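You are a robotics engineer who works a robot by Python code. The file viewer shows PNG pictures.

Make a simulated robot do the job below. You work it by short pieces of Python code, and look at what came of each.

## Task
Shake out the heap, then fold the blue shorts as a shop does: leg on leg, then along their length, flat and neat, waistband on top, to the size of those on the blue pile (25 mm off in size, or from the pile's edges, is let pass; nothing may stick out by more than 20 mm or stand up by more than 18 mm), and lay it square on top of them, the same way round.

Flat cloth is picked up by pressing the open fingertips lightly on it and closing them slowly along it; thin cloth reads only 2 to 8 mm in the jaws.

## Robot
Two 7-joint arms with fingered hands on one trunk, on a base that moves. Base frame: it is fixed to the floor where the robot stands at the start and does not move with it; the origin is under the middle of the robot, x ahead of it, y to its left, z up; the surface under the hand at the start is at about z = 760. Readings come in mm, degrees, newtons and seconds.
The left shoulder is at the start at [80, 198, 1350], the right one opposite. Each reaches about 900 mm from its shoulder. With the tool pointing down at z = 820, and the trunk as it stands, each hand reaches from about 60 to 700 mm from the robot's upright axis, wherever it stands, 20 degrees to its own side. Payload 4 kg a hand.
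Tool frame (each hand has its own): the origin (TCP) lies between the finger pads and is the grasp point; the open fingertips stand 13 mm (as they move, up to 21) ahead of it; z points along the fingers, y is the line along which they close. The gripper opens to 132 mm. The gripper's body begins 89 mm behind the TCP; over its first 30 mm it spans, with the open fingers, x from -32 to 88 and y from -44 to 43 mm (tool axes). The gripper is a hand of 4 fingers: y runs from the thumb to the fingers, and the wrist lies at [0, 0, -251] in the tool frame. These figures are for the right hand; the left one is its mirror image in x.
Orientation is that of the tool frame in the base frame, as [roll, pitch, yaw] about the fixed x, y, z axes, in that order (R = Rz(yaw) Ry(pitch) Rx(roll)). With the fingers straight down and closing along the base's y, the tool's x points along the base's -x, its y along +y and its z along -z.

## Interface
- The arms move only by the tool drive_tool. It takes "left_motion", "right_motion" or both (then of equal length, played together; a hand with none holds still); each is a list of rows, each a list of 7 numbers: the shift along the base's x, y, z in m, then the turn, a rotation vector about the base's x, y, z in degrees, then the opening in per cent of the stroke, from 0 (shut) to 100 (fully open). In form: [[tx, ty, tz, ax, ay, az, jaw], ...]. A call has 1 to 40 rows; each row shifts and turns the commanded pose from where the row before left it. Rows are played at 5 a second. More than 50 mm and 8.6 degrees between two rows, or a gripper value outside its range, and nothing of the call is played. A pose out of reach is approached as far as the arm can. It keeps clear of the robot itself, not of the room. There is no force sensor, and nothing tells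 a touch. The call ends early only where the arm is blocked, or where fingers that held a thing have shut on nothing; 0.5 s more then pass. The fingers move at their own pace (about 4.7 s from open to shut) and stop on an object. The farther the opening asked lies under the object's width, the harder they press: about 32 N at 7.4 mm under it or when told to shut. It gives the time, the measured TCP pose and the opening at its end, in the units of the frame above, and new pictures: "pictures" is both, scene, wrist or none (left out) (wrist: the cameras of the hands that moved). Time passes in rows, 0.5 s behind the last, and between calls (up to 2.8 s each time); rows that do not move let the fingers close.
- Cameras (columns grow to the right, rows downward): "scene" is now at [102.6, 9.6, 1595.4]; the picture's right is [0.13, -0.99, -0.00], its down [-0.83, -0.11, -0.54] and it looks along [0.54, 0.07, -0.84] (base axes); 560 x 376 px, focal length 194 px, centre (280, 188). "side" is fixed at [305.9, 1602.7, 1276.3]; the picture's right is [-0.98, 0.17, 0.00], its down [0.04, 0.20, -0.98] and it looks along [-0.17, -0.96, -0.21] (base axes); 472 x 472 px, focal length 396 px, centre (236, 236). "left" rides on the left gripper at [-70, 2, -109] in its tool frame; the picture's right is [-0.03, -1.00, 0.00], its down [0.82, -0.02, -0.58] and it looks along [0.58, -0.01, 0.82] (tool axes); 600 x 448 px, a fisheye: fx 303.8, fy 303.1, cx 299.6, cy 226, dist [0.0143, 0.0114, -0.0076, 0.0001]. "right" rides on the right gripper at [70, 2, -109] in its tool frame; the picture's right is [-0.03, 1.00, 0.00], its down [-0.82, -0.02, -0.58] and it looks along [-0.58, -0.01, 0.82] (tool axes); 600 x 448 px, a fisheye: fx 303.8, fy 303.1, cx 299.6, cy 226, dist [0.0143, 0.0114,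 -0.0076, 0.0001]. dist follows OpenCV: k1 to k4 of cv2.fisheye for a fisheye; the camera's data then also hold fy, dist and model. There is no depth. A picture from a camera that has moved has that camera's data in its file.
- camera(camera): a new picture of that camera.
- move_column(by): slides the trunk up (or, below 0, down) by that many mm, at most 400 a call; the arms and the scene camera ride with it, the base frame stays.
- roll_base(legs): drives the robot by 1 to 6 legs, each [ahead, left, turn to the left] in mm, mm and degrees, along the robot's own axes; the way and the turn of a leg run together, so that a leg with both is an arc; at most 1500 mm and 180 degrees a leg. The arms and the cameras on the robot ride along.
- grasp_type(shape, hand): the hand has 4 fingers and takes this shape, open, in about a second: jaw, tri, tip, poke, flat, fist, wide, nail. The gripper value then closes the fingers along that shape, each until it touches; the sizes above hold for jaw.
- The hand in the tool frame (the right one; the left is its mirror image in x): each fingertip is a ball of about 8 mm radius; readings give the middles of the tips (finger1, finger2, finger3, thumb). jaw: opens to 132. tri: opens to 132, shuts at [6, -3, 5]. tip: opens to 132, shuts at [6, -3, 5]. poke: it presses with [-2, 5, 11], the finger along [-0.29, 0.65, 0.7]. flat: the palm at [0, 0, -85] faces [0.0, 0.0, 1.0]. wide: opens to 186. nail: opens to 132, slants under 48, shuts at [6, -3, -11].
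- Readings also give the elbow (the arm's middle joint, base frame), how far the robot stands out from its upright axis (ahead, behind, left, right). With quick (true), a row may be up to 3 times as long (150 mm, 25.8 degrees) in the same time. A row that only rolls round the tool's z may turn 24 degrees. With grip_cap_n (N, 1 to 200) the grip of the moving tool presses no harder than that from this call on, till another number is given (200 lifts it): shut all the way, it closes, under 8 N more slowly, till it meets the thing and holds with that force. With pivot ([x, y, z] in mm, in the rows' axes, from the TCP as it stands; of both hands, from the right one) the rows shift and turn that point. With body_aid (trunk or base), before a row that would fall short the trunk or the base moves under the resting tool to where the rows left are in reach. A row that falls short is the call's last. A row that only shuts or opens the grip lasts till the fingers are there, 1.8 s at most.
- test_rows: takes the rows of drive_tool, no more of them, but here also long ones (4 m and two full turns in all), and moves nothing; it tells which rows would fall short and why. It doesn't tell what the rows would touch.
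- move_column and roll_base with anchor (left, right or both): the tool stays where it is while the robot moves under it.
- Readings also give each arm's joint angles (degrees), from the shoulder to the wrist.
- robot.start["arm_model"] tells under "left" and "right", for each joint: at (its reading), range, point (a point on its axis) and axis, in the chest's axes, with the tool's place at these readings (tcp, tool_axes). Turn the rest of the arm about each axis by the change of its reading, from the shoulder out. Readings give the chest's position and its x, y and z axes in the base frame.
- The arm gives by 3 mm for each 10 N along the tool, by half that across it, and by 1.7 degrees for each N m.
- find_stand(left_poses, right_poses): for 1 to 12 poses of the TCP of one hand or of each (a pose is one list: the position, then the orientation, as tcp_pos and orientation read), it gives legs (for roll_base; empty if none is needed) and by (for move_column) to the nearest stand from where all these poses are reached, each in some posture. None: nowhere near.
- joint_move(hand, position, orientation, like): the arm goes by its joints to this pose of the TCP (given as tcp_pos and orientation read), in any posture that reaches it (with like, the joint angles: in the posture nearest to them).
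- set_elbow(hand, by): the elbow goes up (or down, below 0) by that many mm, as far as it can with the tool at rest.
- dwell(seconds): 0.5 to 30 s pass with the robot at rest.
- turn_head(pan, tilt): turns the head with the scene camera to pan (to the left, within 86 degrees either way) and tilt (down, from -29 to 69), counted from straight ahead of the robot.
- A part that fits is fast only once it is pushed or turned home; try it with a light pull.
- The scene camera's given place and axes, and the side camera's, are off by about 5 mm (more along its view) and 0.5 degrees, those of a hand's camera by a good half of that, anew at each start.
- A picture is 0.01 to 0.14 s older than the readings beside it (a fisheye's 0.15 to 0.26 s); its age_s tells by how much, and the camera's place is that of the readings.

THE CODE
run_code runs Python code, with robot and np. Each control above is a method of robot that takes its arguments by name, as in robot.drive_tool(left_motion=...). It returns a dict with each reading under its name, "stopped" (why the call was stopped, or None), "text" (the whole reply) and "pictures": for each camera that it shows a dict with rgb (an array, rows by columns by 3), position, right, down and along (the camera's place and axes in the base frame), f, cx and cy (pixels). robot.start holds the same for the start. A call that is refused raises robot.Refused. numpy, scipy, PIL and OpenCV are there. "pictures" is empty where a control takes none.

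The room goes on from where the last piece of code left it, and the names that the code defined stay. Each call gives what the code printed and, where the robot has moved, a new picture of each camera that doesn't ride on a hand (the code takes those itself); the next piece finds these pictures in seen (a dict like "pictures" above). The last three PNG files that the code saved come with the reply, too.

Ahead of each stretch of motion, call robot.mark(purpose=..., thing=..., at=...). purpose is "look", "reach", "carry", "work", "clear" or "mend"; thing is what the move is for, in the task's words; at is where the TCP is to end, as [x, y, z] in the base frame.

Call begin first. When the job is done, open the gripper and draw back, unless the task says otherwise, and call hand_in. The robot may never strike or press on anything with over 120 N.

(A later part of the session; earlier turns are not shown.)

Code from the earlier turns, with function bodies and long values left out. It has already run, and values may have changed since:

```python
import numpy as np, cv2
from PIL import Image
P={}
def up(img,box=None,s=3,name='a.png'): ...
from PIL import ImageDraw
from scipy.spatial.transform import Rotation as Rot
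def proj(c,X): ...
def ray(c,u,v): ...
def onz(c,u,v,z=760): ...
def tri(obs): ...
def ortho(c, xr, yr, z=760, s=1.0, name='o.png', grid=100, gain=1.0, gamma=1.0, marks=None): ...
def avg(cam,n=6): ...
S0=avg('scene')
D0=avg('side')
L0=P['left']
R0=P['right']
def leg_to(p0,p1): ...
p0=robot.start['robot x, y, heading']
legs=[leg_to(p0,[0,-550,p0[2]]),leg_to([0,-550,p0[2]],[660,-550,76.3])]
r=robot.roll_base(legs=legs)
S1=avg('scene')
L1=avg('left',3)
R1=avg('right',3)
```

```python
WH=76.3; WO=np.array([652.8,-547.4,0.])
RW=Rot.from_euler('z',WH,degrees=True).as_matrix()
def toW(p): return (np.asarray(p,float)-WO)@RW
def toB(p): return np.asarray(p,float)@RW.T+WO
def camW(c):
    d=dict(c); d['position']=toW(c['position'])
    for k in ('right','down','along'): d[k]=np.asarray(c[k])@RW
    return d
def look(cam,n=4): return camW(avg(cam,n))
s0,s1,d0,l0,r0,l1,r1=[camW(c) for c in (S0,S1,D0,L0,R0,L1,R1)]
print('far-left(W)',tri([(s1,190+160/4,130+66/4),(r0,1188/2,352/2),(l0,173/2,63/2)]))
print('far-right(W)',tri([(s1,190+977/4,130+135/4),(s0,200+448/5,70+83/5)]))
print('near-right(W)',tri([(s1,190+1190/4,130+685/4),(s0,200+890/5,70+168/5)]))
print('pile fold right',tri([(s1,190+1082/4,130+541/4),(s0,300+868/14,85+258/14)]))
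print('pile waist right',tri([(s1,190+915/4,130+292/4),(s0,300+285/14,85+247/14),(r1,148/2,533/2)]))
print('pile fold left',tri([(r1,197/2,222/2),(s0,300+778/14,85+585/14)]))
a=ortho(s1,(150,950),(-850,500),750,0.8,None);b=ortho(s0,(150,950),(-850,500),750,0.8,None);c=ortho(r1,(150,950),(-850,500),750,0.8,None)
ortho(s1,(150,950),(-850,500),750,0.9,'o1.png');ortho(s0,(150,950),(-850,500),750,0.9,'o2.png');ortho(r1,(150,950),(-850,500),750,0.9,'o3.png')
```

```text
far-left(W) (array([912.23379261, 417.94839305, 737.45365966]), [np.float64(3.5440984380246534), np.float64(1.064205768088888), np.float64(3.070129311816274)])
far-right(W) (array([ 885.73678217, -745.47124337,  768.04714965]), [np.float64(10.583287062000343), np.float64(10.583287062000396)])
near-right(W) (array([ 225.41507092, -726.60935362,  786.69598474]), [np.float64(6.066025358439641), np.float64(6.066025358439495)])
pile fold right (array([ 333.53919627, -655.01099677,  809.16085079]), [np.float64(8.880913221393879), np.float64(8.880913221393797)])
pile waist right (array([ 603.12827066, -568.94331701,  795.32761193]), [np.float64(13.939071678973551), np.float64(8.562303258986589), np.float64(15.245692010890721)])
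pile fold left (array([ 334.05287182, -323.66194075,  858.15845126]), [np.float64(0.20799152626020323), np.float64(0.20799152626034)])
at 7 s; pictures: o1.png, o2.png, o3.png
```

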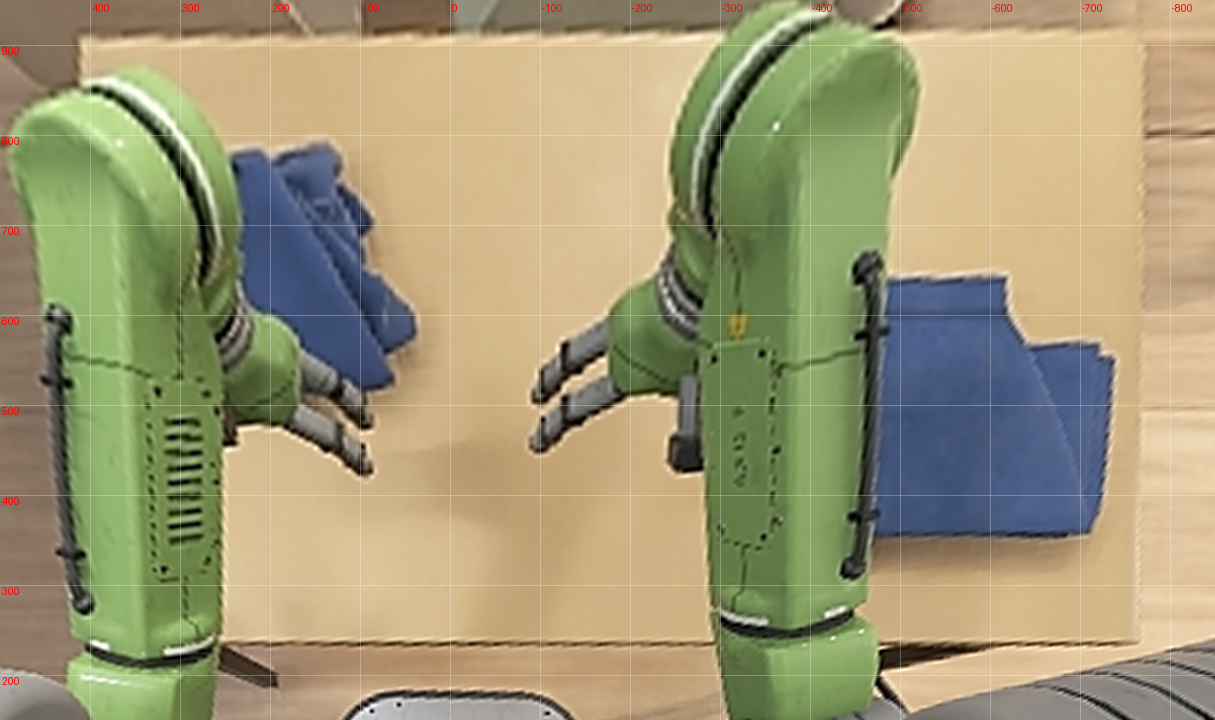

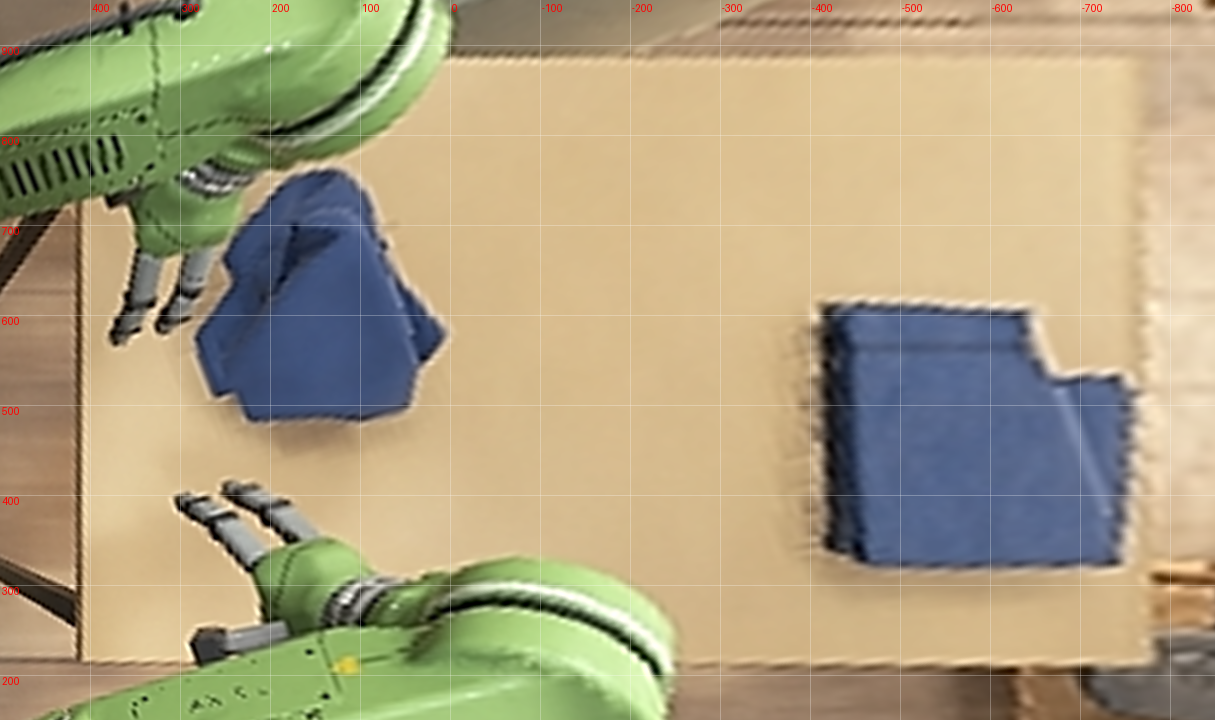

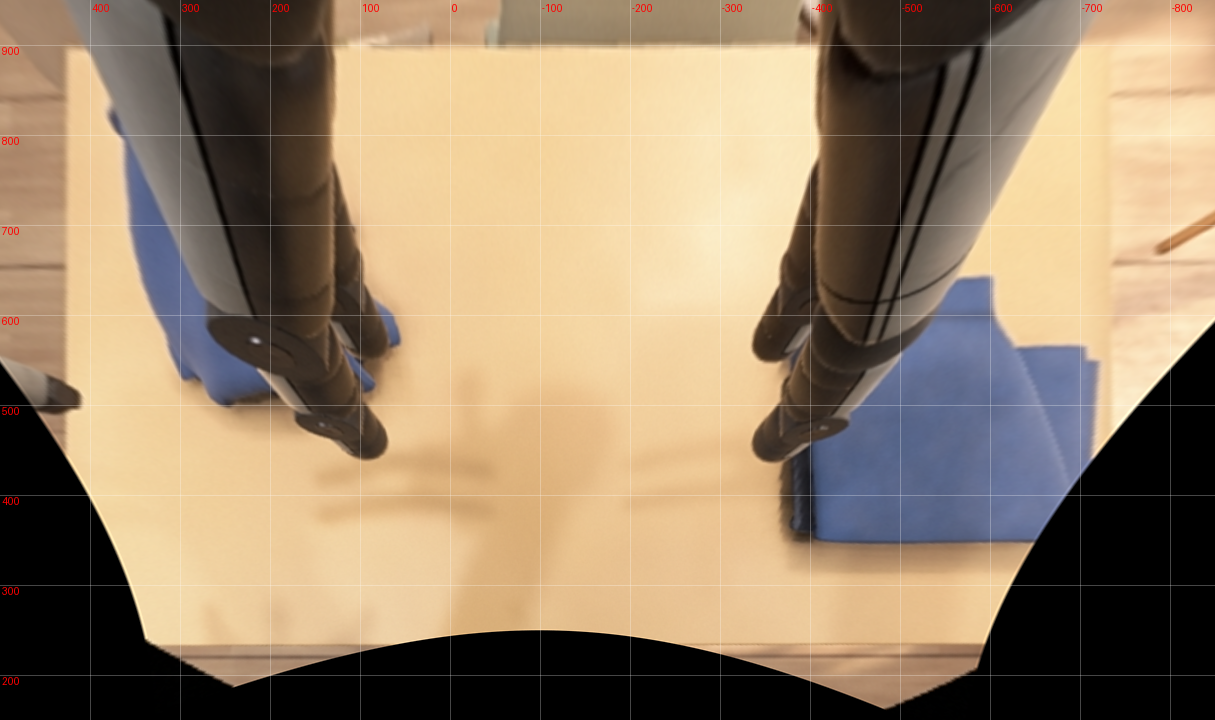

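```python
from scipy.spatial.transform import Slerp
RD=np.diag([-1.,1,-1])
def ori(psi=0,tx=0,ty=0):
    # spin about vertical, then tilt about W x, y (rotation vector)
    return Rot.from_rotvec([tx,ty,0],degrees=True).as_matrix()@Rot.from_euler('z',psi,degrees=True).as_matrix()@RD
ST={}; CMD={}
def upd(r,reset=False):
    global last
    last=r
    for h in ('left','right'):
        ST[h]=dict(p=toW(r[h+'_tcp_pos']),R=RW.T@Rot.from_euler('xyz',r[h+'_orientation'],degrees=True).as_matrix(),o=r[h+'_opening'])
        if reset or h not in CMD: CMD[h]=dict(p=ST[h]['p'].copy(),R=ST[h]['R'].copy(),j=CMD.get(h,{}).get('j',100.))
def show():
    for h in ('left','right'):
        s=ST[h]; print(h,'p',s['p'].round(1),'cmd',CMD[h]['p'].round(1),'z',s['R'][:,2].round(2),'y',s['R'][:,1].round(2),'open',s['o'],'q',last[h+'_joint angles'],'elb',toW(last[h+'_elbow']).round())
    print('clock',last['clock'],'stopped',last['stopped'],'trunk',last['trunk travel left (down, up)'])
    for l in last['text'].split('\n'):
        if not any(l.startswith(k) for k in ('left_','right_','clock','trunk','robot x','stands','chest','head')): print('  >',l)
upd(r,True)
def dense(h,wps):
    # wps: list of (p,R,j); None keeps
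    c=CMD[h]; out=[(c['p'],c['R'],c['j'])]
    for w in wps:
        w=list(w)+[None]*(3-len(w)); q=out[-1]
        out.append((q[0] if w[0] is None else np.array(w[0],float), q[1] if w[1] is None else w[1], q[2] if w[2] is None else w[2]))
    return out
def plan(L=None,R=None,step=40,astep=7.5,nmin=1,ease=True):
    W={h:dense(h,w) for h,w in (('left',L),('right',R)) if w is not None}
    n=len(next(iter(W.values())))-1
    cost=[]
    for i in range(n):
        c=1e-3
        for w in W.values():
            c=max(c,np.linalg.norm(w[i+1][0]-w[i][0])/step,np.degrees(Rot.from_matrix(w[i+1][1]@w[i][1].T).magnitude())/astep)
        cost.append(c)
    cum=np.r_[0,np.cumsum(cost)]; T=cum[-1]
    if ease and T>2:
        N=max(int(np.ceil(T+1.0)),nmin); v=np.ones(N); v[0]=v[-1]=.5
    else:
        N=max(int(np.ceil(T)),nmin); v=np.ones(N)
    ts=np.cumsum(v)/v.sum()*T
    poses={}
    for h,w in W.items():
        sl=Slerp(cum,Rot.from_matrix([k[1] for k in w])); ps=np.array([k[0] for k in w])
        poses[h]=[(np.array([np.interp(t,cum,ps[:,k]) for k in range(3)]),sl(min(t,T)).as_matrix(),float(np.interp(t,cum,[k[2] for k in w]))) for t in ts]
    return poses
def rows_of(poses):
    kw={}
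    for h,ps in poses.items():
        p,Rm=CMD[h]['p'],CMD[h]['R']; rows=[]
        for q,Q,j in ps:
            rows.append([float(x) for x in (*(RW@(q-p)/1000),*(RW@Rot.from_matrix(Q@Rm.T).as_rotvec(degrees=True)),np.clip(j,0,100))]); p,Rm=q,Q
        kw[h+'_motion']=rows
    return kw
def test(poses):
    t=robot.test_rows(**rows_of(poses)); print(len(next(iter(poses.values()))),'rows:',t['text']); return t
def play(poses,quiet=False,**kw):
    r=robot.drive_tool(**rows_of(poses),**kw)
    for h,ps in poses.items(): CMD[h]=dict(p=ps[-1][0].copy(),R=ps[-1][1].copy(),j=ps[-1][2])
    upd(r,reset=bool(r['stopped']))
    if not quiet or r['stopped']: show()
    return r
def mark(purpose,thing,p): robot.mark(purpose=purpose,thing=thing,at=[float(x) for x in toB(p)])
pl=plan(L=[((450,200,1000),ori(90)),((530,200,1000),ori(180))],R=[((490,-110,1000),ori(45)),((610,-90,980),ori(90))])
t=test(pl)
```

```text
26 rows: every row is in reach
left fingertips at the last pose, as now bent (base frame): [[652.0, -21.0, 995.0], [661.0, 14.0, 996.0], [517.0, 49.0, 995.0], [508.0, 14.0, 995.0]]
right fingertips at the last pose, as now bent (base frame): [[886.0, -52.0, 975.0], [851.0, -44.0, 975.0], [886.0, 100.0, 975.0], [921.0, 92.0, 975.0]]
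at 7 s; pictures: scene, side
```

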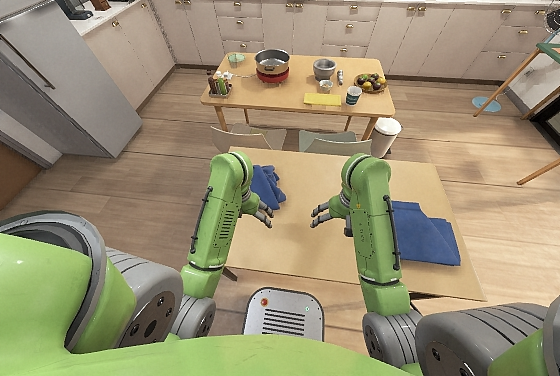

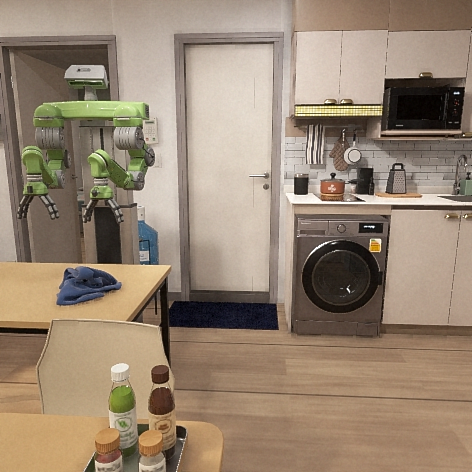

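```python
mark('reach','the heap (blue shorts)',(530,200,1000))
play(pl)
l2=look('left',3);r2=look('right',3)
up(l2['rgb'],None,2,'l.png');up(r2['rgb'],None,2,'r.png')
```

```text
left p [529.9 199.5 999.7] cmd [ 530.  200. 1000.] z [ 0. -0. -1.] y [-0. -1.  0.] open 131.9 q [1.2, -3.7, 68.8, 52.3, 109.6, 160.1, 18.8] elb [ 239.  197. 1144.]
right p [610.3 -90.8 980.1] cmd [610. -90. 980.] z [ 0. -0. -1.] y [-1. -0. -0.] open 131.9 q [-12.2, 22.1, 57.0, 24.2, 133.1, 129.6, -35.2] elb [ 308. -153. 1198.]
clock 13.3 stopped None trunk [-760.0, 80.0]
  > left joints allow a turn about the tool's z of: [210.0, -150.0]
  > right joints allow a turn about the tool's z of: [230.0, -140.0]
at 13 s; pictures: scene, side, l.png, r.png
```

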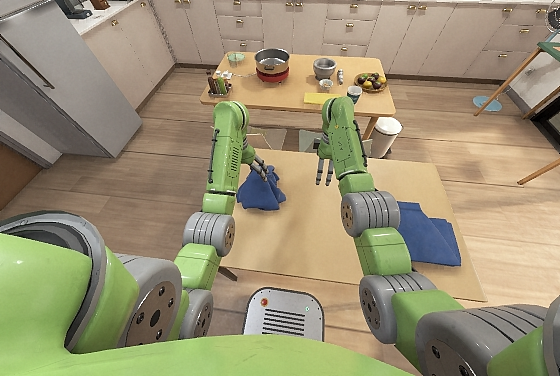

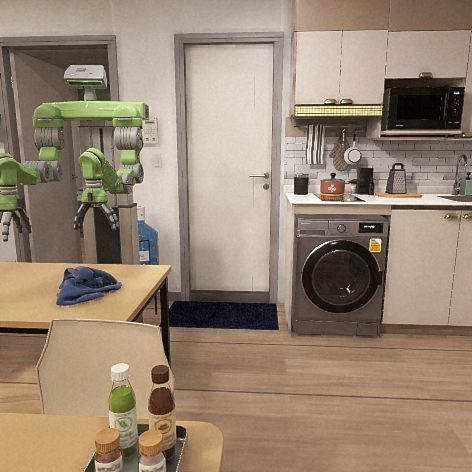

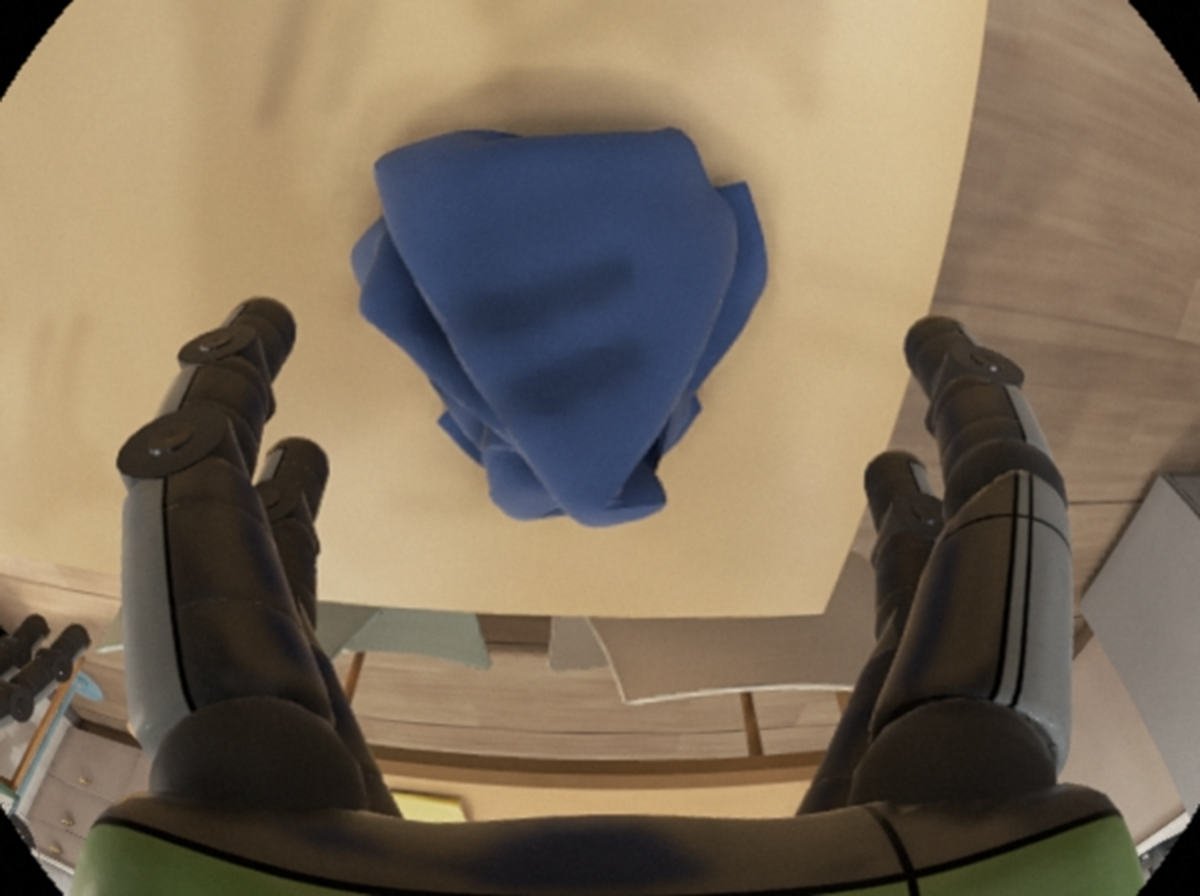

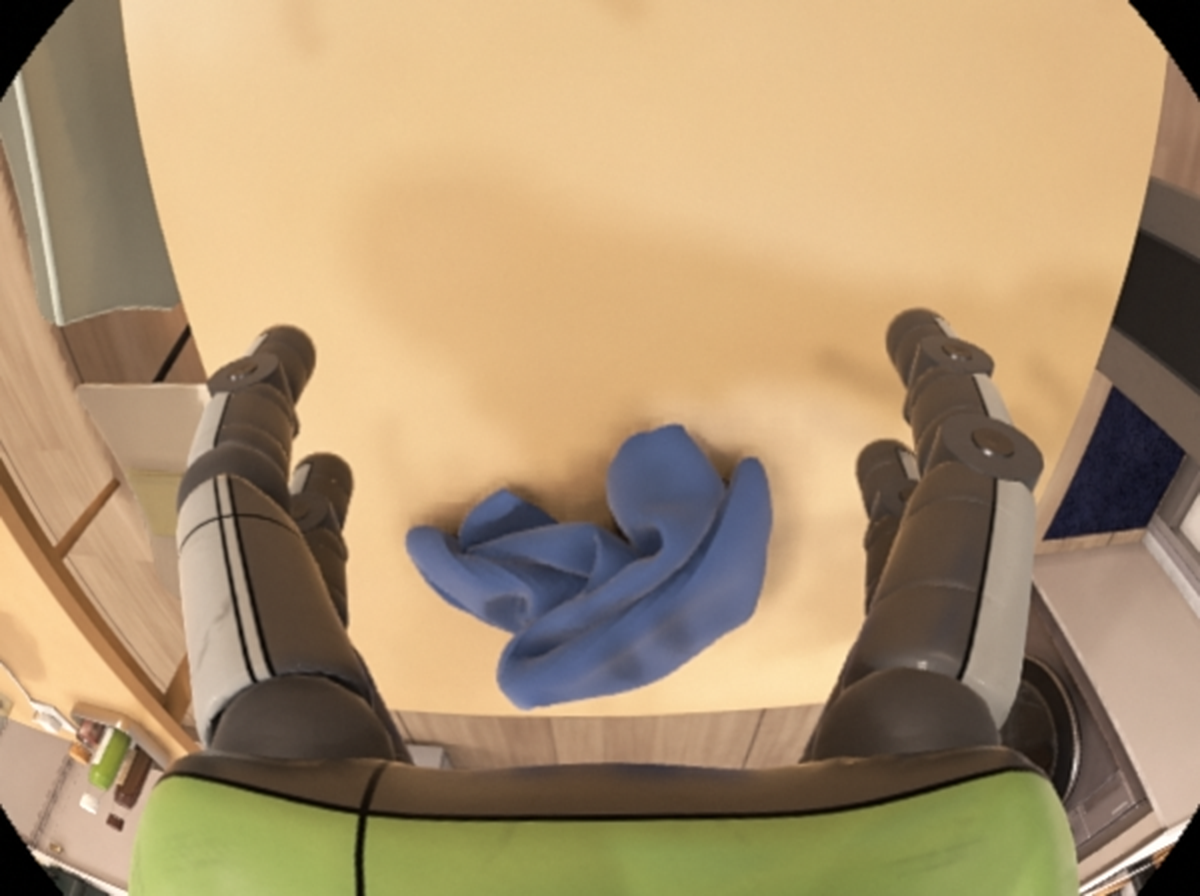

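```python
def enh(c,box,s,name,rot=False,lo=None,hi=None):
    a=c['rgb'][box[1]:box[3],box[0]:box[2]].astype(float)
    m=a[...,2]>a[...,0]+10
    g=a.mean(-1)
    l=np.percentile(g[m],1) if lo is None else lo; h=np.percentile(g[m],99.7) if hi is None else hi
    o=np.clip((g-l)/(h-l),0,1)*255
    o=np.stack([o*.85,o*.92,o],-1); o[~m]=a[~m]*.8
    im=Image.fromarray(o.astype(np.uint8)).resize((int(o.shape[1]*s),int(o.shape[0]*s)),Image.BICUBIC)
    d=ImageDraw.Draw(im)
    for u in range((box[0]//20+1)*20,box[2],20): d.text(((u-box[0])*s,0),'|%d'%u,fill=(255,0,0))
    for v in range((box[1]//20+1)*20,box[3],20): d.text((0,(v-box[1])*s-5),'-%d'%v,fill=(255,0,0))
    im.save(name)
l2=look('left',10);r2=look('right',10);d2=look('side',10)
enh(l2,(160,50,400,280),5,'l.png');enh(r2,(190,200,400,365),6,'r.png');enh(d2,(45,255,135,315),13,'d.png')
```

```text
at 13 s; pictures: l.png, r.png, d.png
```

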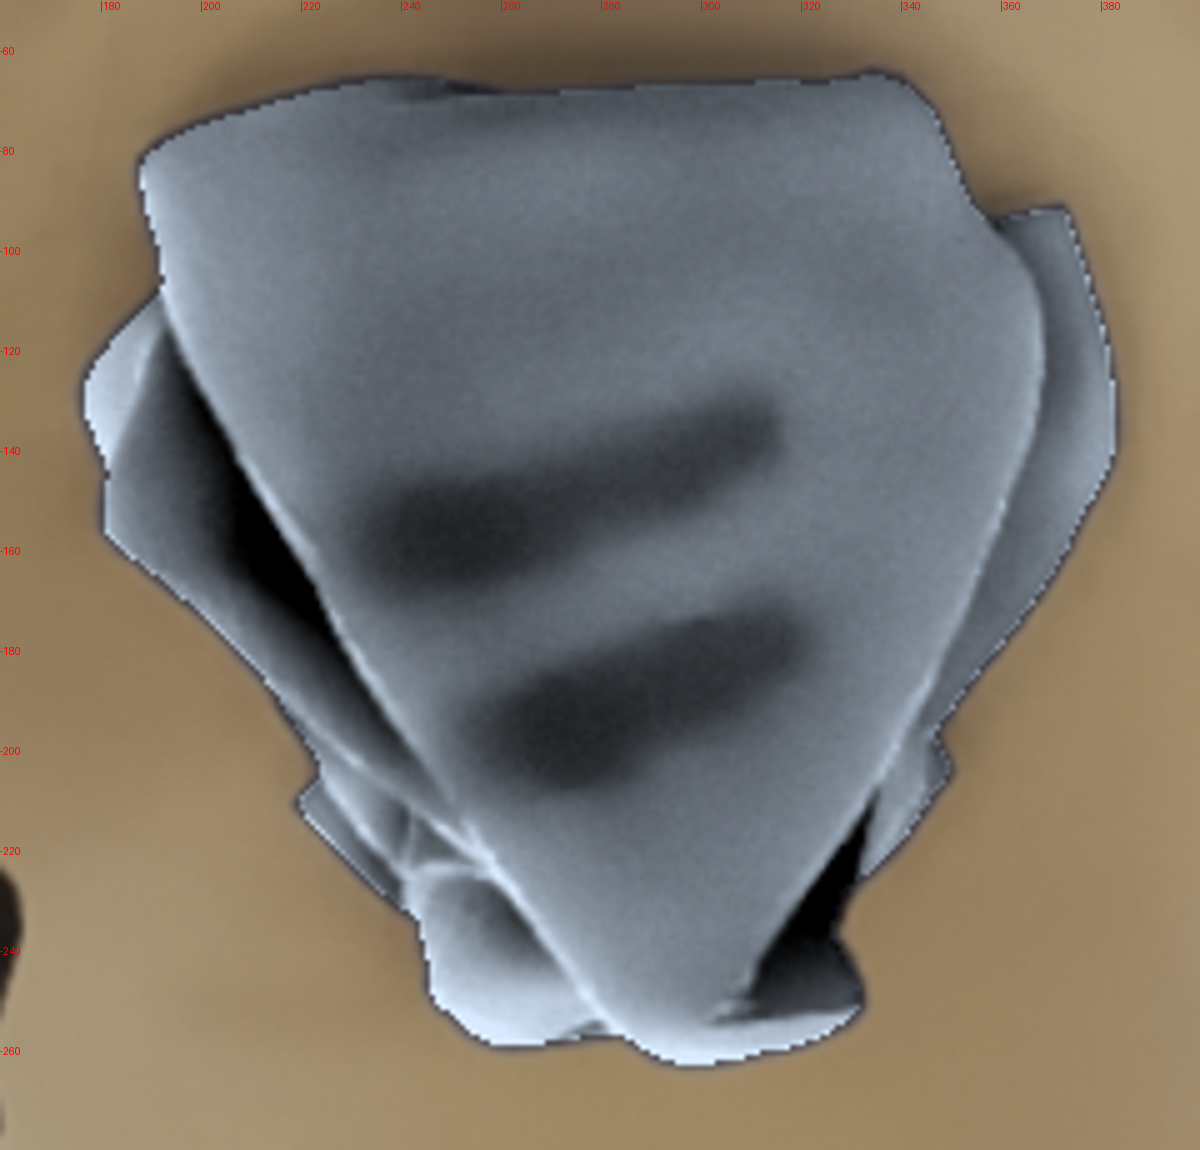

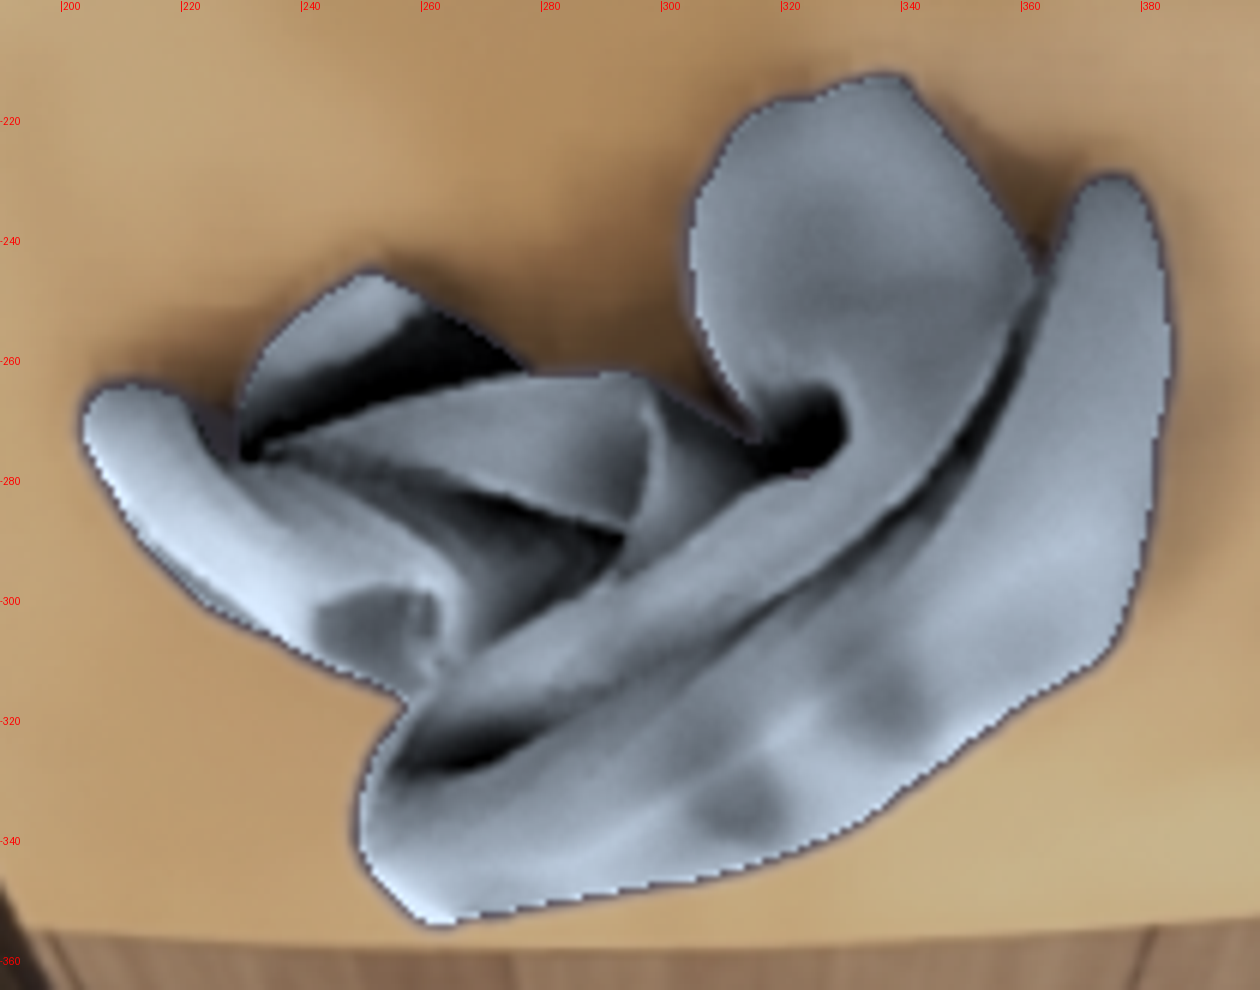

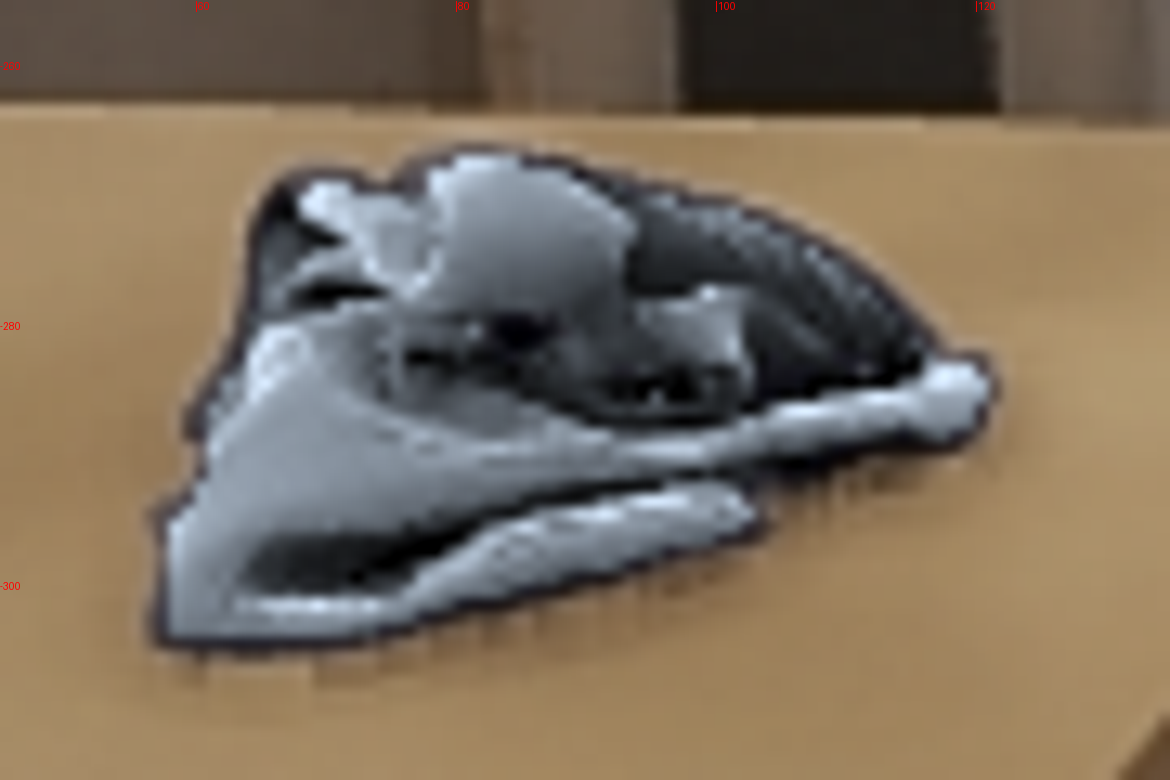

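```python
print('B',tri([(l2,219,210),(r2,251.5,244)]))
print('tip near right',tri([(l2,188,82),(r2,376,229)]))
print('lobe',tri([(l2,176,128),(r2,337,212)]))
print('C',tri([(l2,350,203),(d2,104,294.5)]))
print('A',tri([(l2,373,91),(r1,1085/2,414/2)]),tri([(l2,373,91),(r0,818/2,398/2)]))
print('apex',tri([(l2,298,262),(r2,252,345)]),tri([(l2,298,258),(d2,82,267)]))
print('table far-left corner',tri([(l2,822/2,612/2),(s1,190+160/4,130+66/4)]),tri([(l2,822/2,612/2),(r1,1027/2,652/2)]))
# table edges on planes
def edge_pts(c,pts,z): return np.array([onz(c,u,v,z) for u,v in pts]).round(0)[:,:2].tolist()
for z in (740,750,760):
    print(z,'far edge l2',edge_pts(l2,[(200,304),(350,308)],z),'r2',edge_pts(r2,[(62,10),(90,150)],z),'r1',edge_pts(r1,[(300,350)],z))
    print(z,'left edge l2',edge_pts(l2,[(492,10),(470,145)],z),'r2',edge_pts(r2,[(300,358)],z),'l1',edge_pts(l1,[(80,10),(99,140)],z))
    print(z,'near edge l1',edge_pts(l1,[(200,192)],z),'r2',edge_pts(r2,[(582,40),(556,170)],z))
ortho(l2,(450,850),(-20,380),770,2.5,'o1.png',grid=50,gamma=.6);ortho(r2,(450,850),(-20,380),770,2.5,'o2.png',grid=50,gamma=.8)
```

```text
B (array([678.72129862,  93.6326693 , 768.44805349]), [np.float64(1.6916185803236834), np.float64(1.691618580323592)])
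tip near right (array([508.86041365,  73.68638384, 766.57784921]), [np.float64(4.1675294481263645), np.float64(4.167529448126456)])
lobe (array([563.84895075,  49.08638462, 762.07419823]), [np.float64(2.4320791782501607), np.float64(2.432079178250382)])
C (array([663.87207361, 271.32064038, 763.33232524]), [np.float64(1.9693654022865754), np.float64(1.9693654022866605)])
A (array([516.56983678, 279.85532216, 765.16246141]), [np.float64(2.350685600632137), np.float64(2.3506856006320858)]) (array([515.30657405, 281.09123992, 767.2811671 ]), [np.float64(1.3192861987801983), np.float64(1.319286198780145)])
apex (array([683.46670187, 201.2184672 , 860.46952926]), [np.float64(0.20698082931153036), np.float64(0.2069808293117465)]) (array([669.91877005, 201.45989708, 869.11412135]), [np.float64(0.45646741908920885), np.float64(0.4564674190892631)])
table far-left corner (array([902.23422309, 418.26135659, 749.57564142]), [np.float64(6.423322977884557), np.float64(6.423322977884448)]) (array([922.77824028, 435.45799174, 731.0340156 ]), [np.float64(0.7701832303503382), np.float64(0.7701832303503484)])
740 far edge l2 [[914.0, 13.0], [912.0, 305.0]] r2 [[902.0, -251.0], [905.0, -51.0]] r1 [[914.0, -148.0]]
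740 left edge l2 [[388.0, 432.0], [576.0, 437.0]] r2 [[623.0, 446.0]] l1 [[495.0, 436.0], [310.0, 441.0]]
740 near edge l1 [[221.0, 295.0]] r2 [[216.0, -220.0], [206.0, -12.0]]
750 far edge l2 [[902.0, 18.0], [899.0, 302.0]] r2 [[894.0, -248.0], [896.0, -54.0]] r1 [[897.0, -148.0]]
750 left edge l2 [[390.0, 426.0], [573.0, 431.0]] r2 [[622.0, 429.0]] l1 [[493.0, 429.0], [313.0, 433.0]]
750 near edge l1 [[226.0, 291.0]] r2 [[227.0, -218.0], [218.0, -16.0]]
760 far edge l2 [[889.0, 23.0], [887.0, 299.0]] r2 [[885.0, -245.0], [888.0, -57.0]] r1 [[881.0, -147.0]]
760 left edge l2 [[392.0, 419.0], [569.0, 424.0]] r2 [[622.0, 411.0]] l1 [[491.0, 421.0], [316.0, 425.0]]
760 near edge l1 [[232.0, 287.0]] r2 [[238.0, -216.0], [229.0, -21.0]]
at 13 s; pictures: o1.png, o2.png
```

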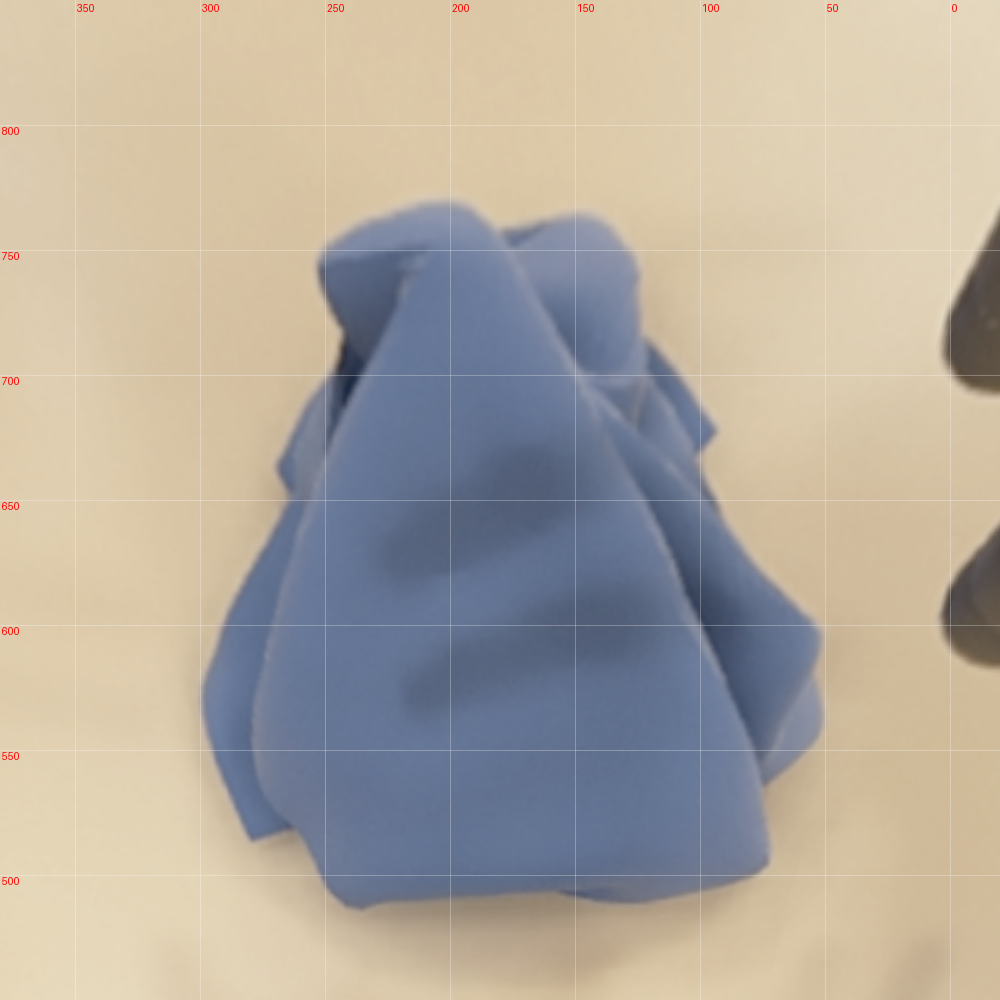

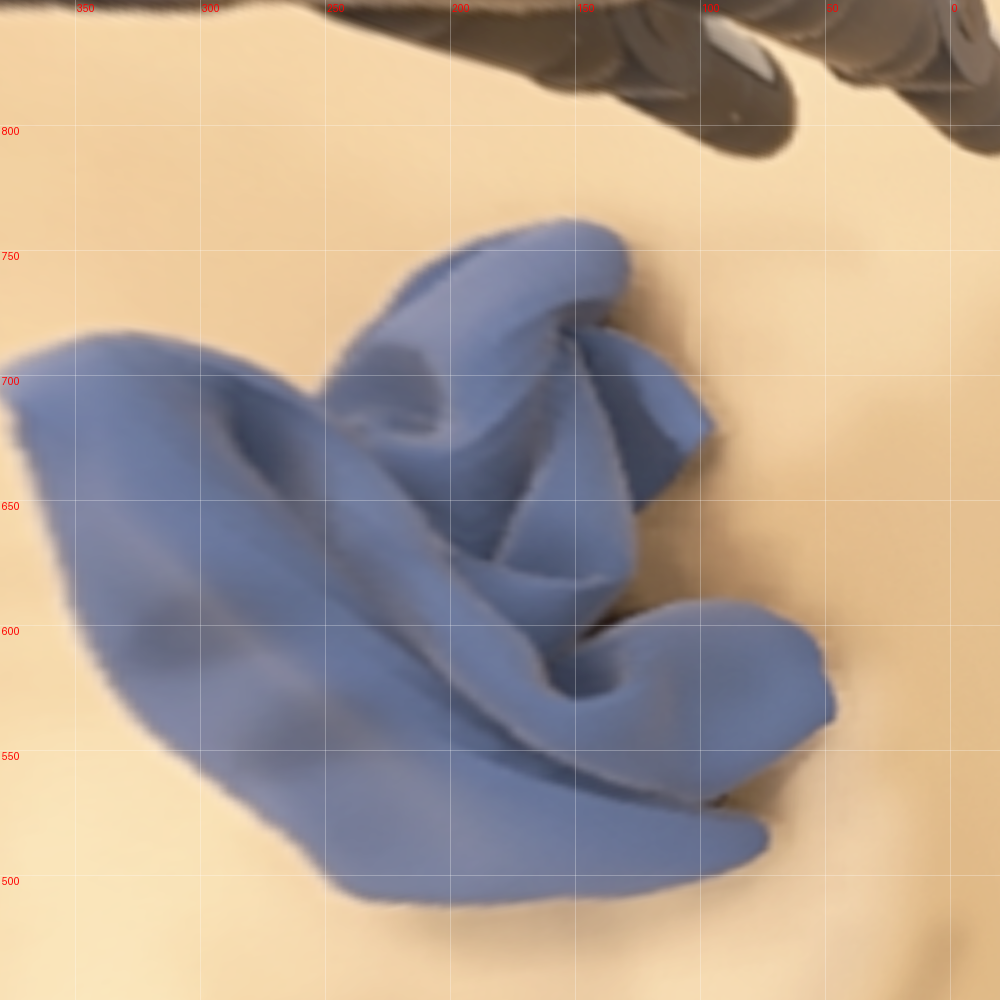

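```python
enh(r1,(410,170,560,325),6,'l.png');enh(r0,(345,180,470,335),6,'r.png')
s2=look('scene',10)
enh(s2,(225,150,300,220),13,'d.png')
```

```text
at 13 s; pictures: l.png, r.png, d.png
```

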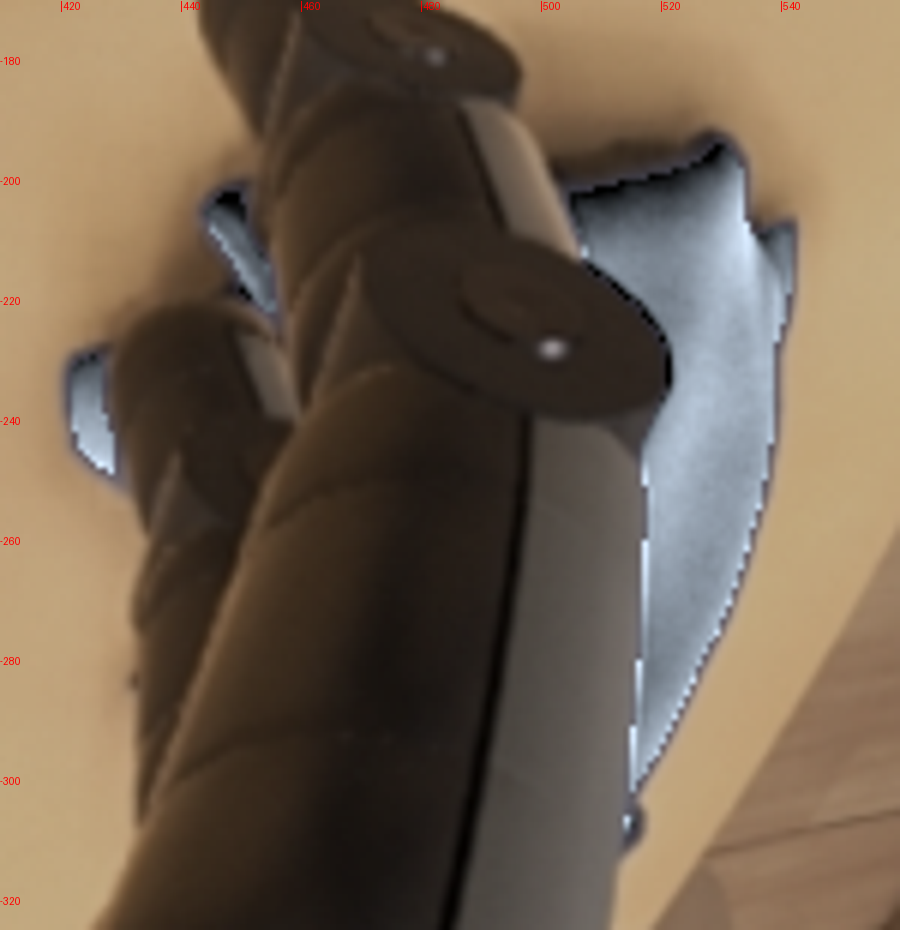

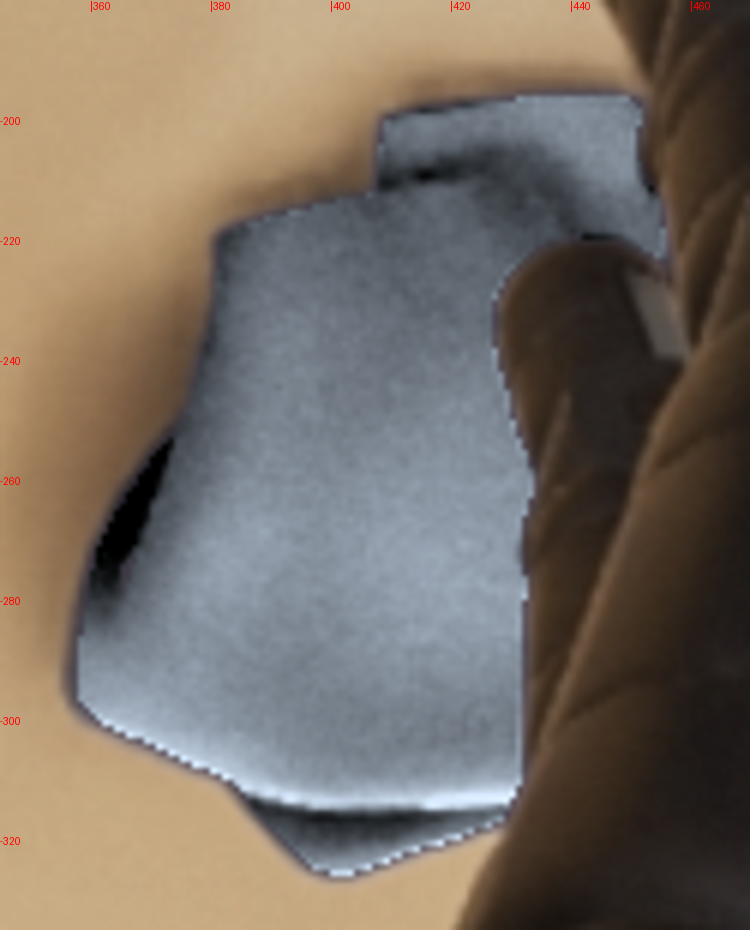

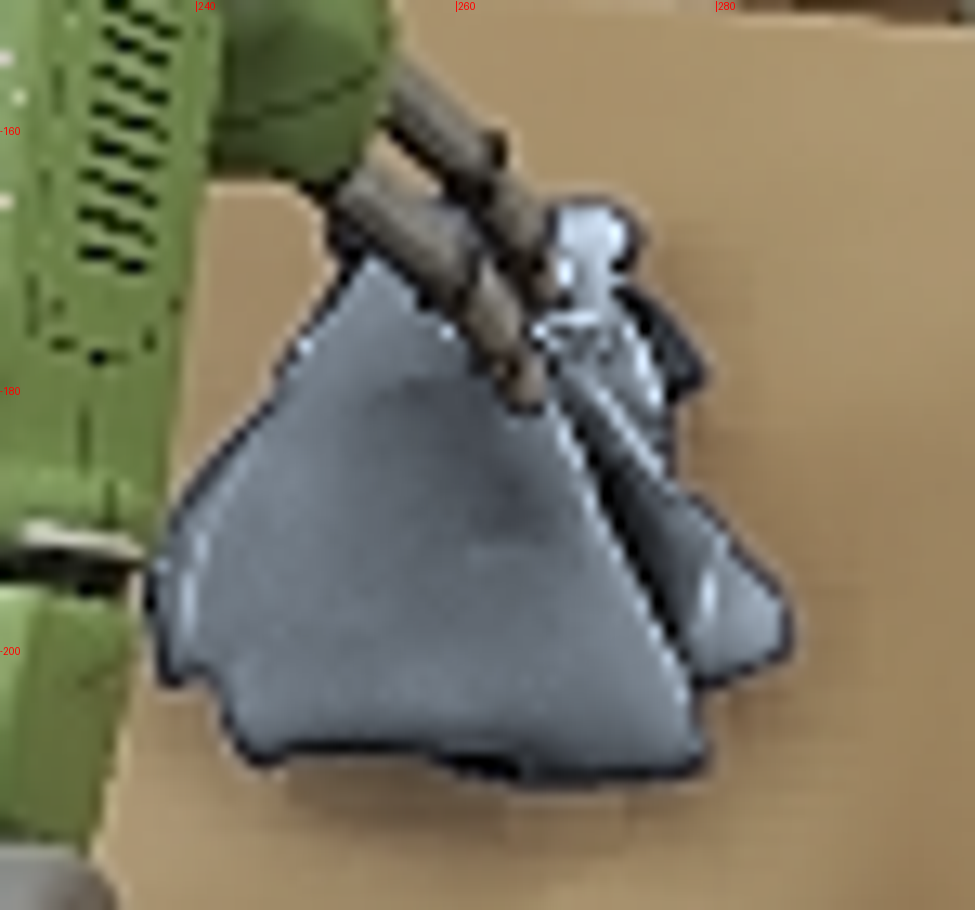

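```python
mark('reach','the heap (blue shorts)',(660,200,835))
pl=plan(L=[((630,200,930),None,90),((658,200,885),None,85),((660,200,835),None,80)])
play(pl)
def grip(hands,j,n=1,**kw):
    return play({h:[(CMD[h]['p'],CMD[h]['R'],j)]*n for h in hands},**kw)
l3=look('left',2); up(l3['rgb'],None,1.5,'l0.png')
grip(['left'],0,3)
l3=look('left',2);r3=look('right',2)
up(l3['rgb'],None,1.5,'l.png');up(r3['rgb'],None,1.5,'r.png')
```

```text
left p [660.2 199.1 835. ] cmd [660. 200. 835.] z [-0. -0. -1.] y [-0. -1.  0.] open 103.6 q [1.0, 46.1, 6.5, 30.9, 149.3, 100.2, 58.6] elb [ 358.  197. 1160.]
right p [610.6 -90.8 979.6] cmd [610. -90. 980.] z [ 0. -0. -1.] y [-1. -0. -0.] open 131.9 q [-12.2, 22.0, 57.2, 24.2, 133.1, 129.7, -35.2] elb [ 307. -153. 1198.]
clock 15.8 stopped None trunk [-760.0, 80.0]
  > left joints allow a turn about the tool's z of: [230.0, -110.0]
left p [660.1 199.1 835.1] cmd [660. 200. 835.] z [ 0. -0. -1.] y [ 0. -1.  0.] open 0.0 q [1.0, 46.1, 6.5, 30.9, 149.3, 100.2, 58.6] elb [ 358.  197. 1160.]
right p [610.6 -90.8 979.7] cmd [610. -90. 980.] z [ 0. -0. -1.] y [-1. -0. -0.] open 131.9 q [-12.2, 22.0, 57.2, 24.2, 133.1, 129.7, -35.2] elb [ 307. -153. 1198.]
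clock 21.0 stopped None trunk [-760.0, 80.0]
  > left joints allow a turn about the tool's z of: [230.0, -110.0]
at 21 s; pictures: scene, side, l0.png, l.png, r.png
```

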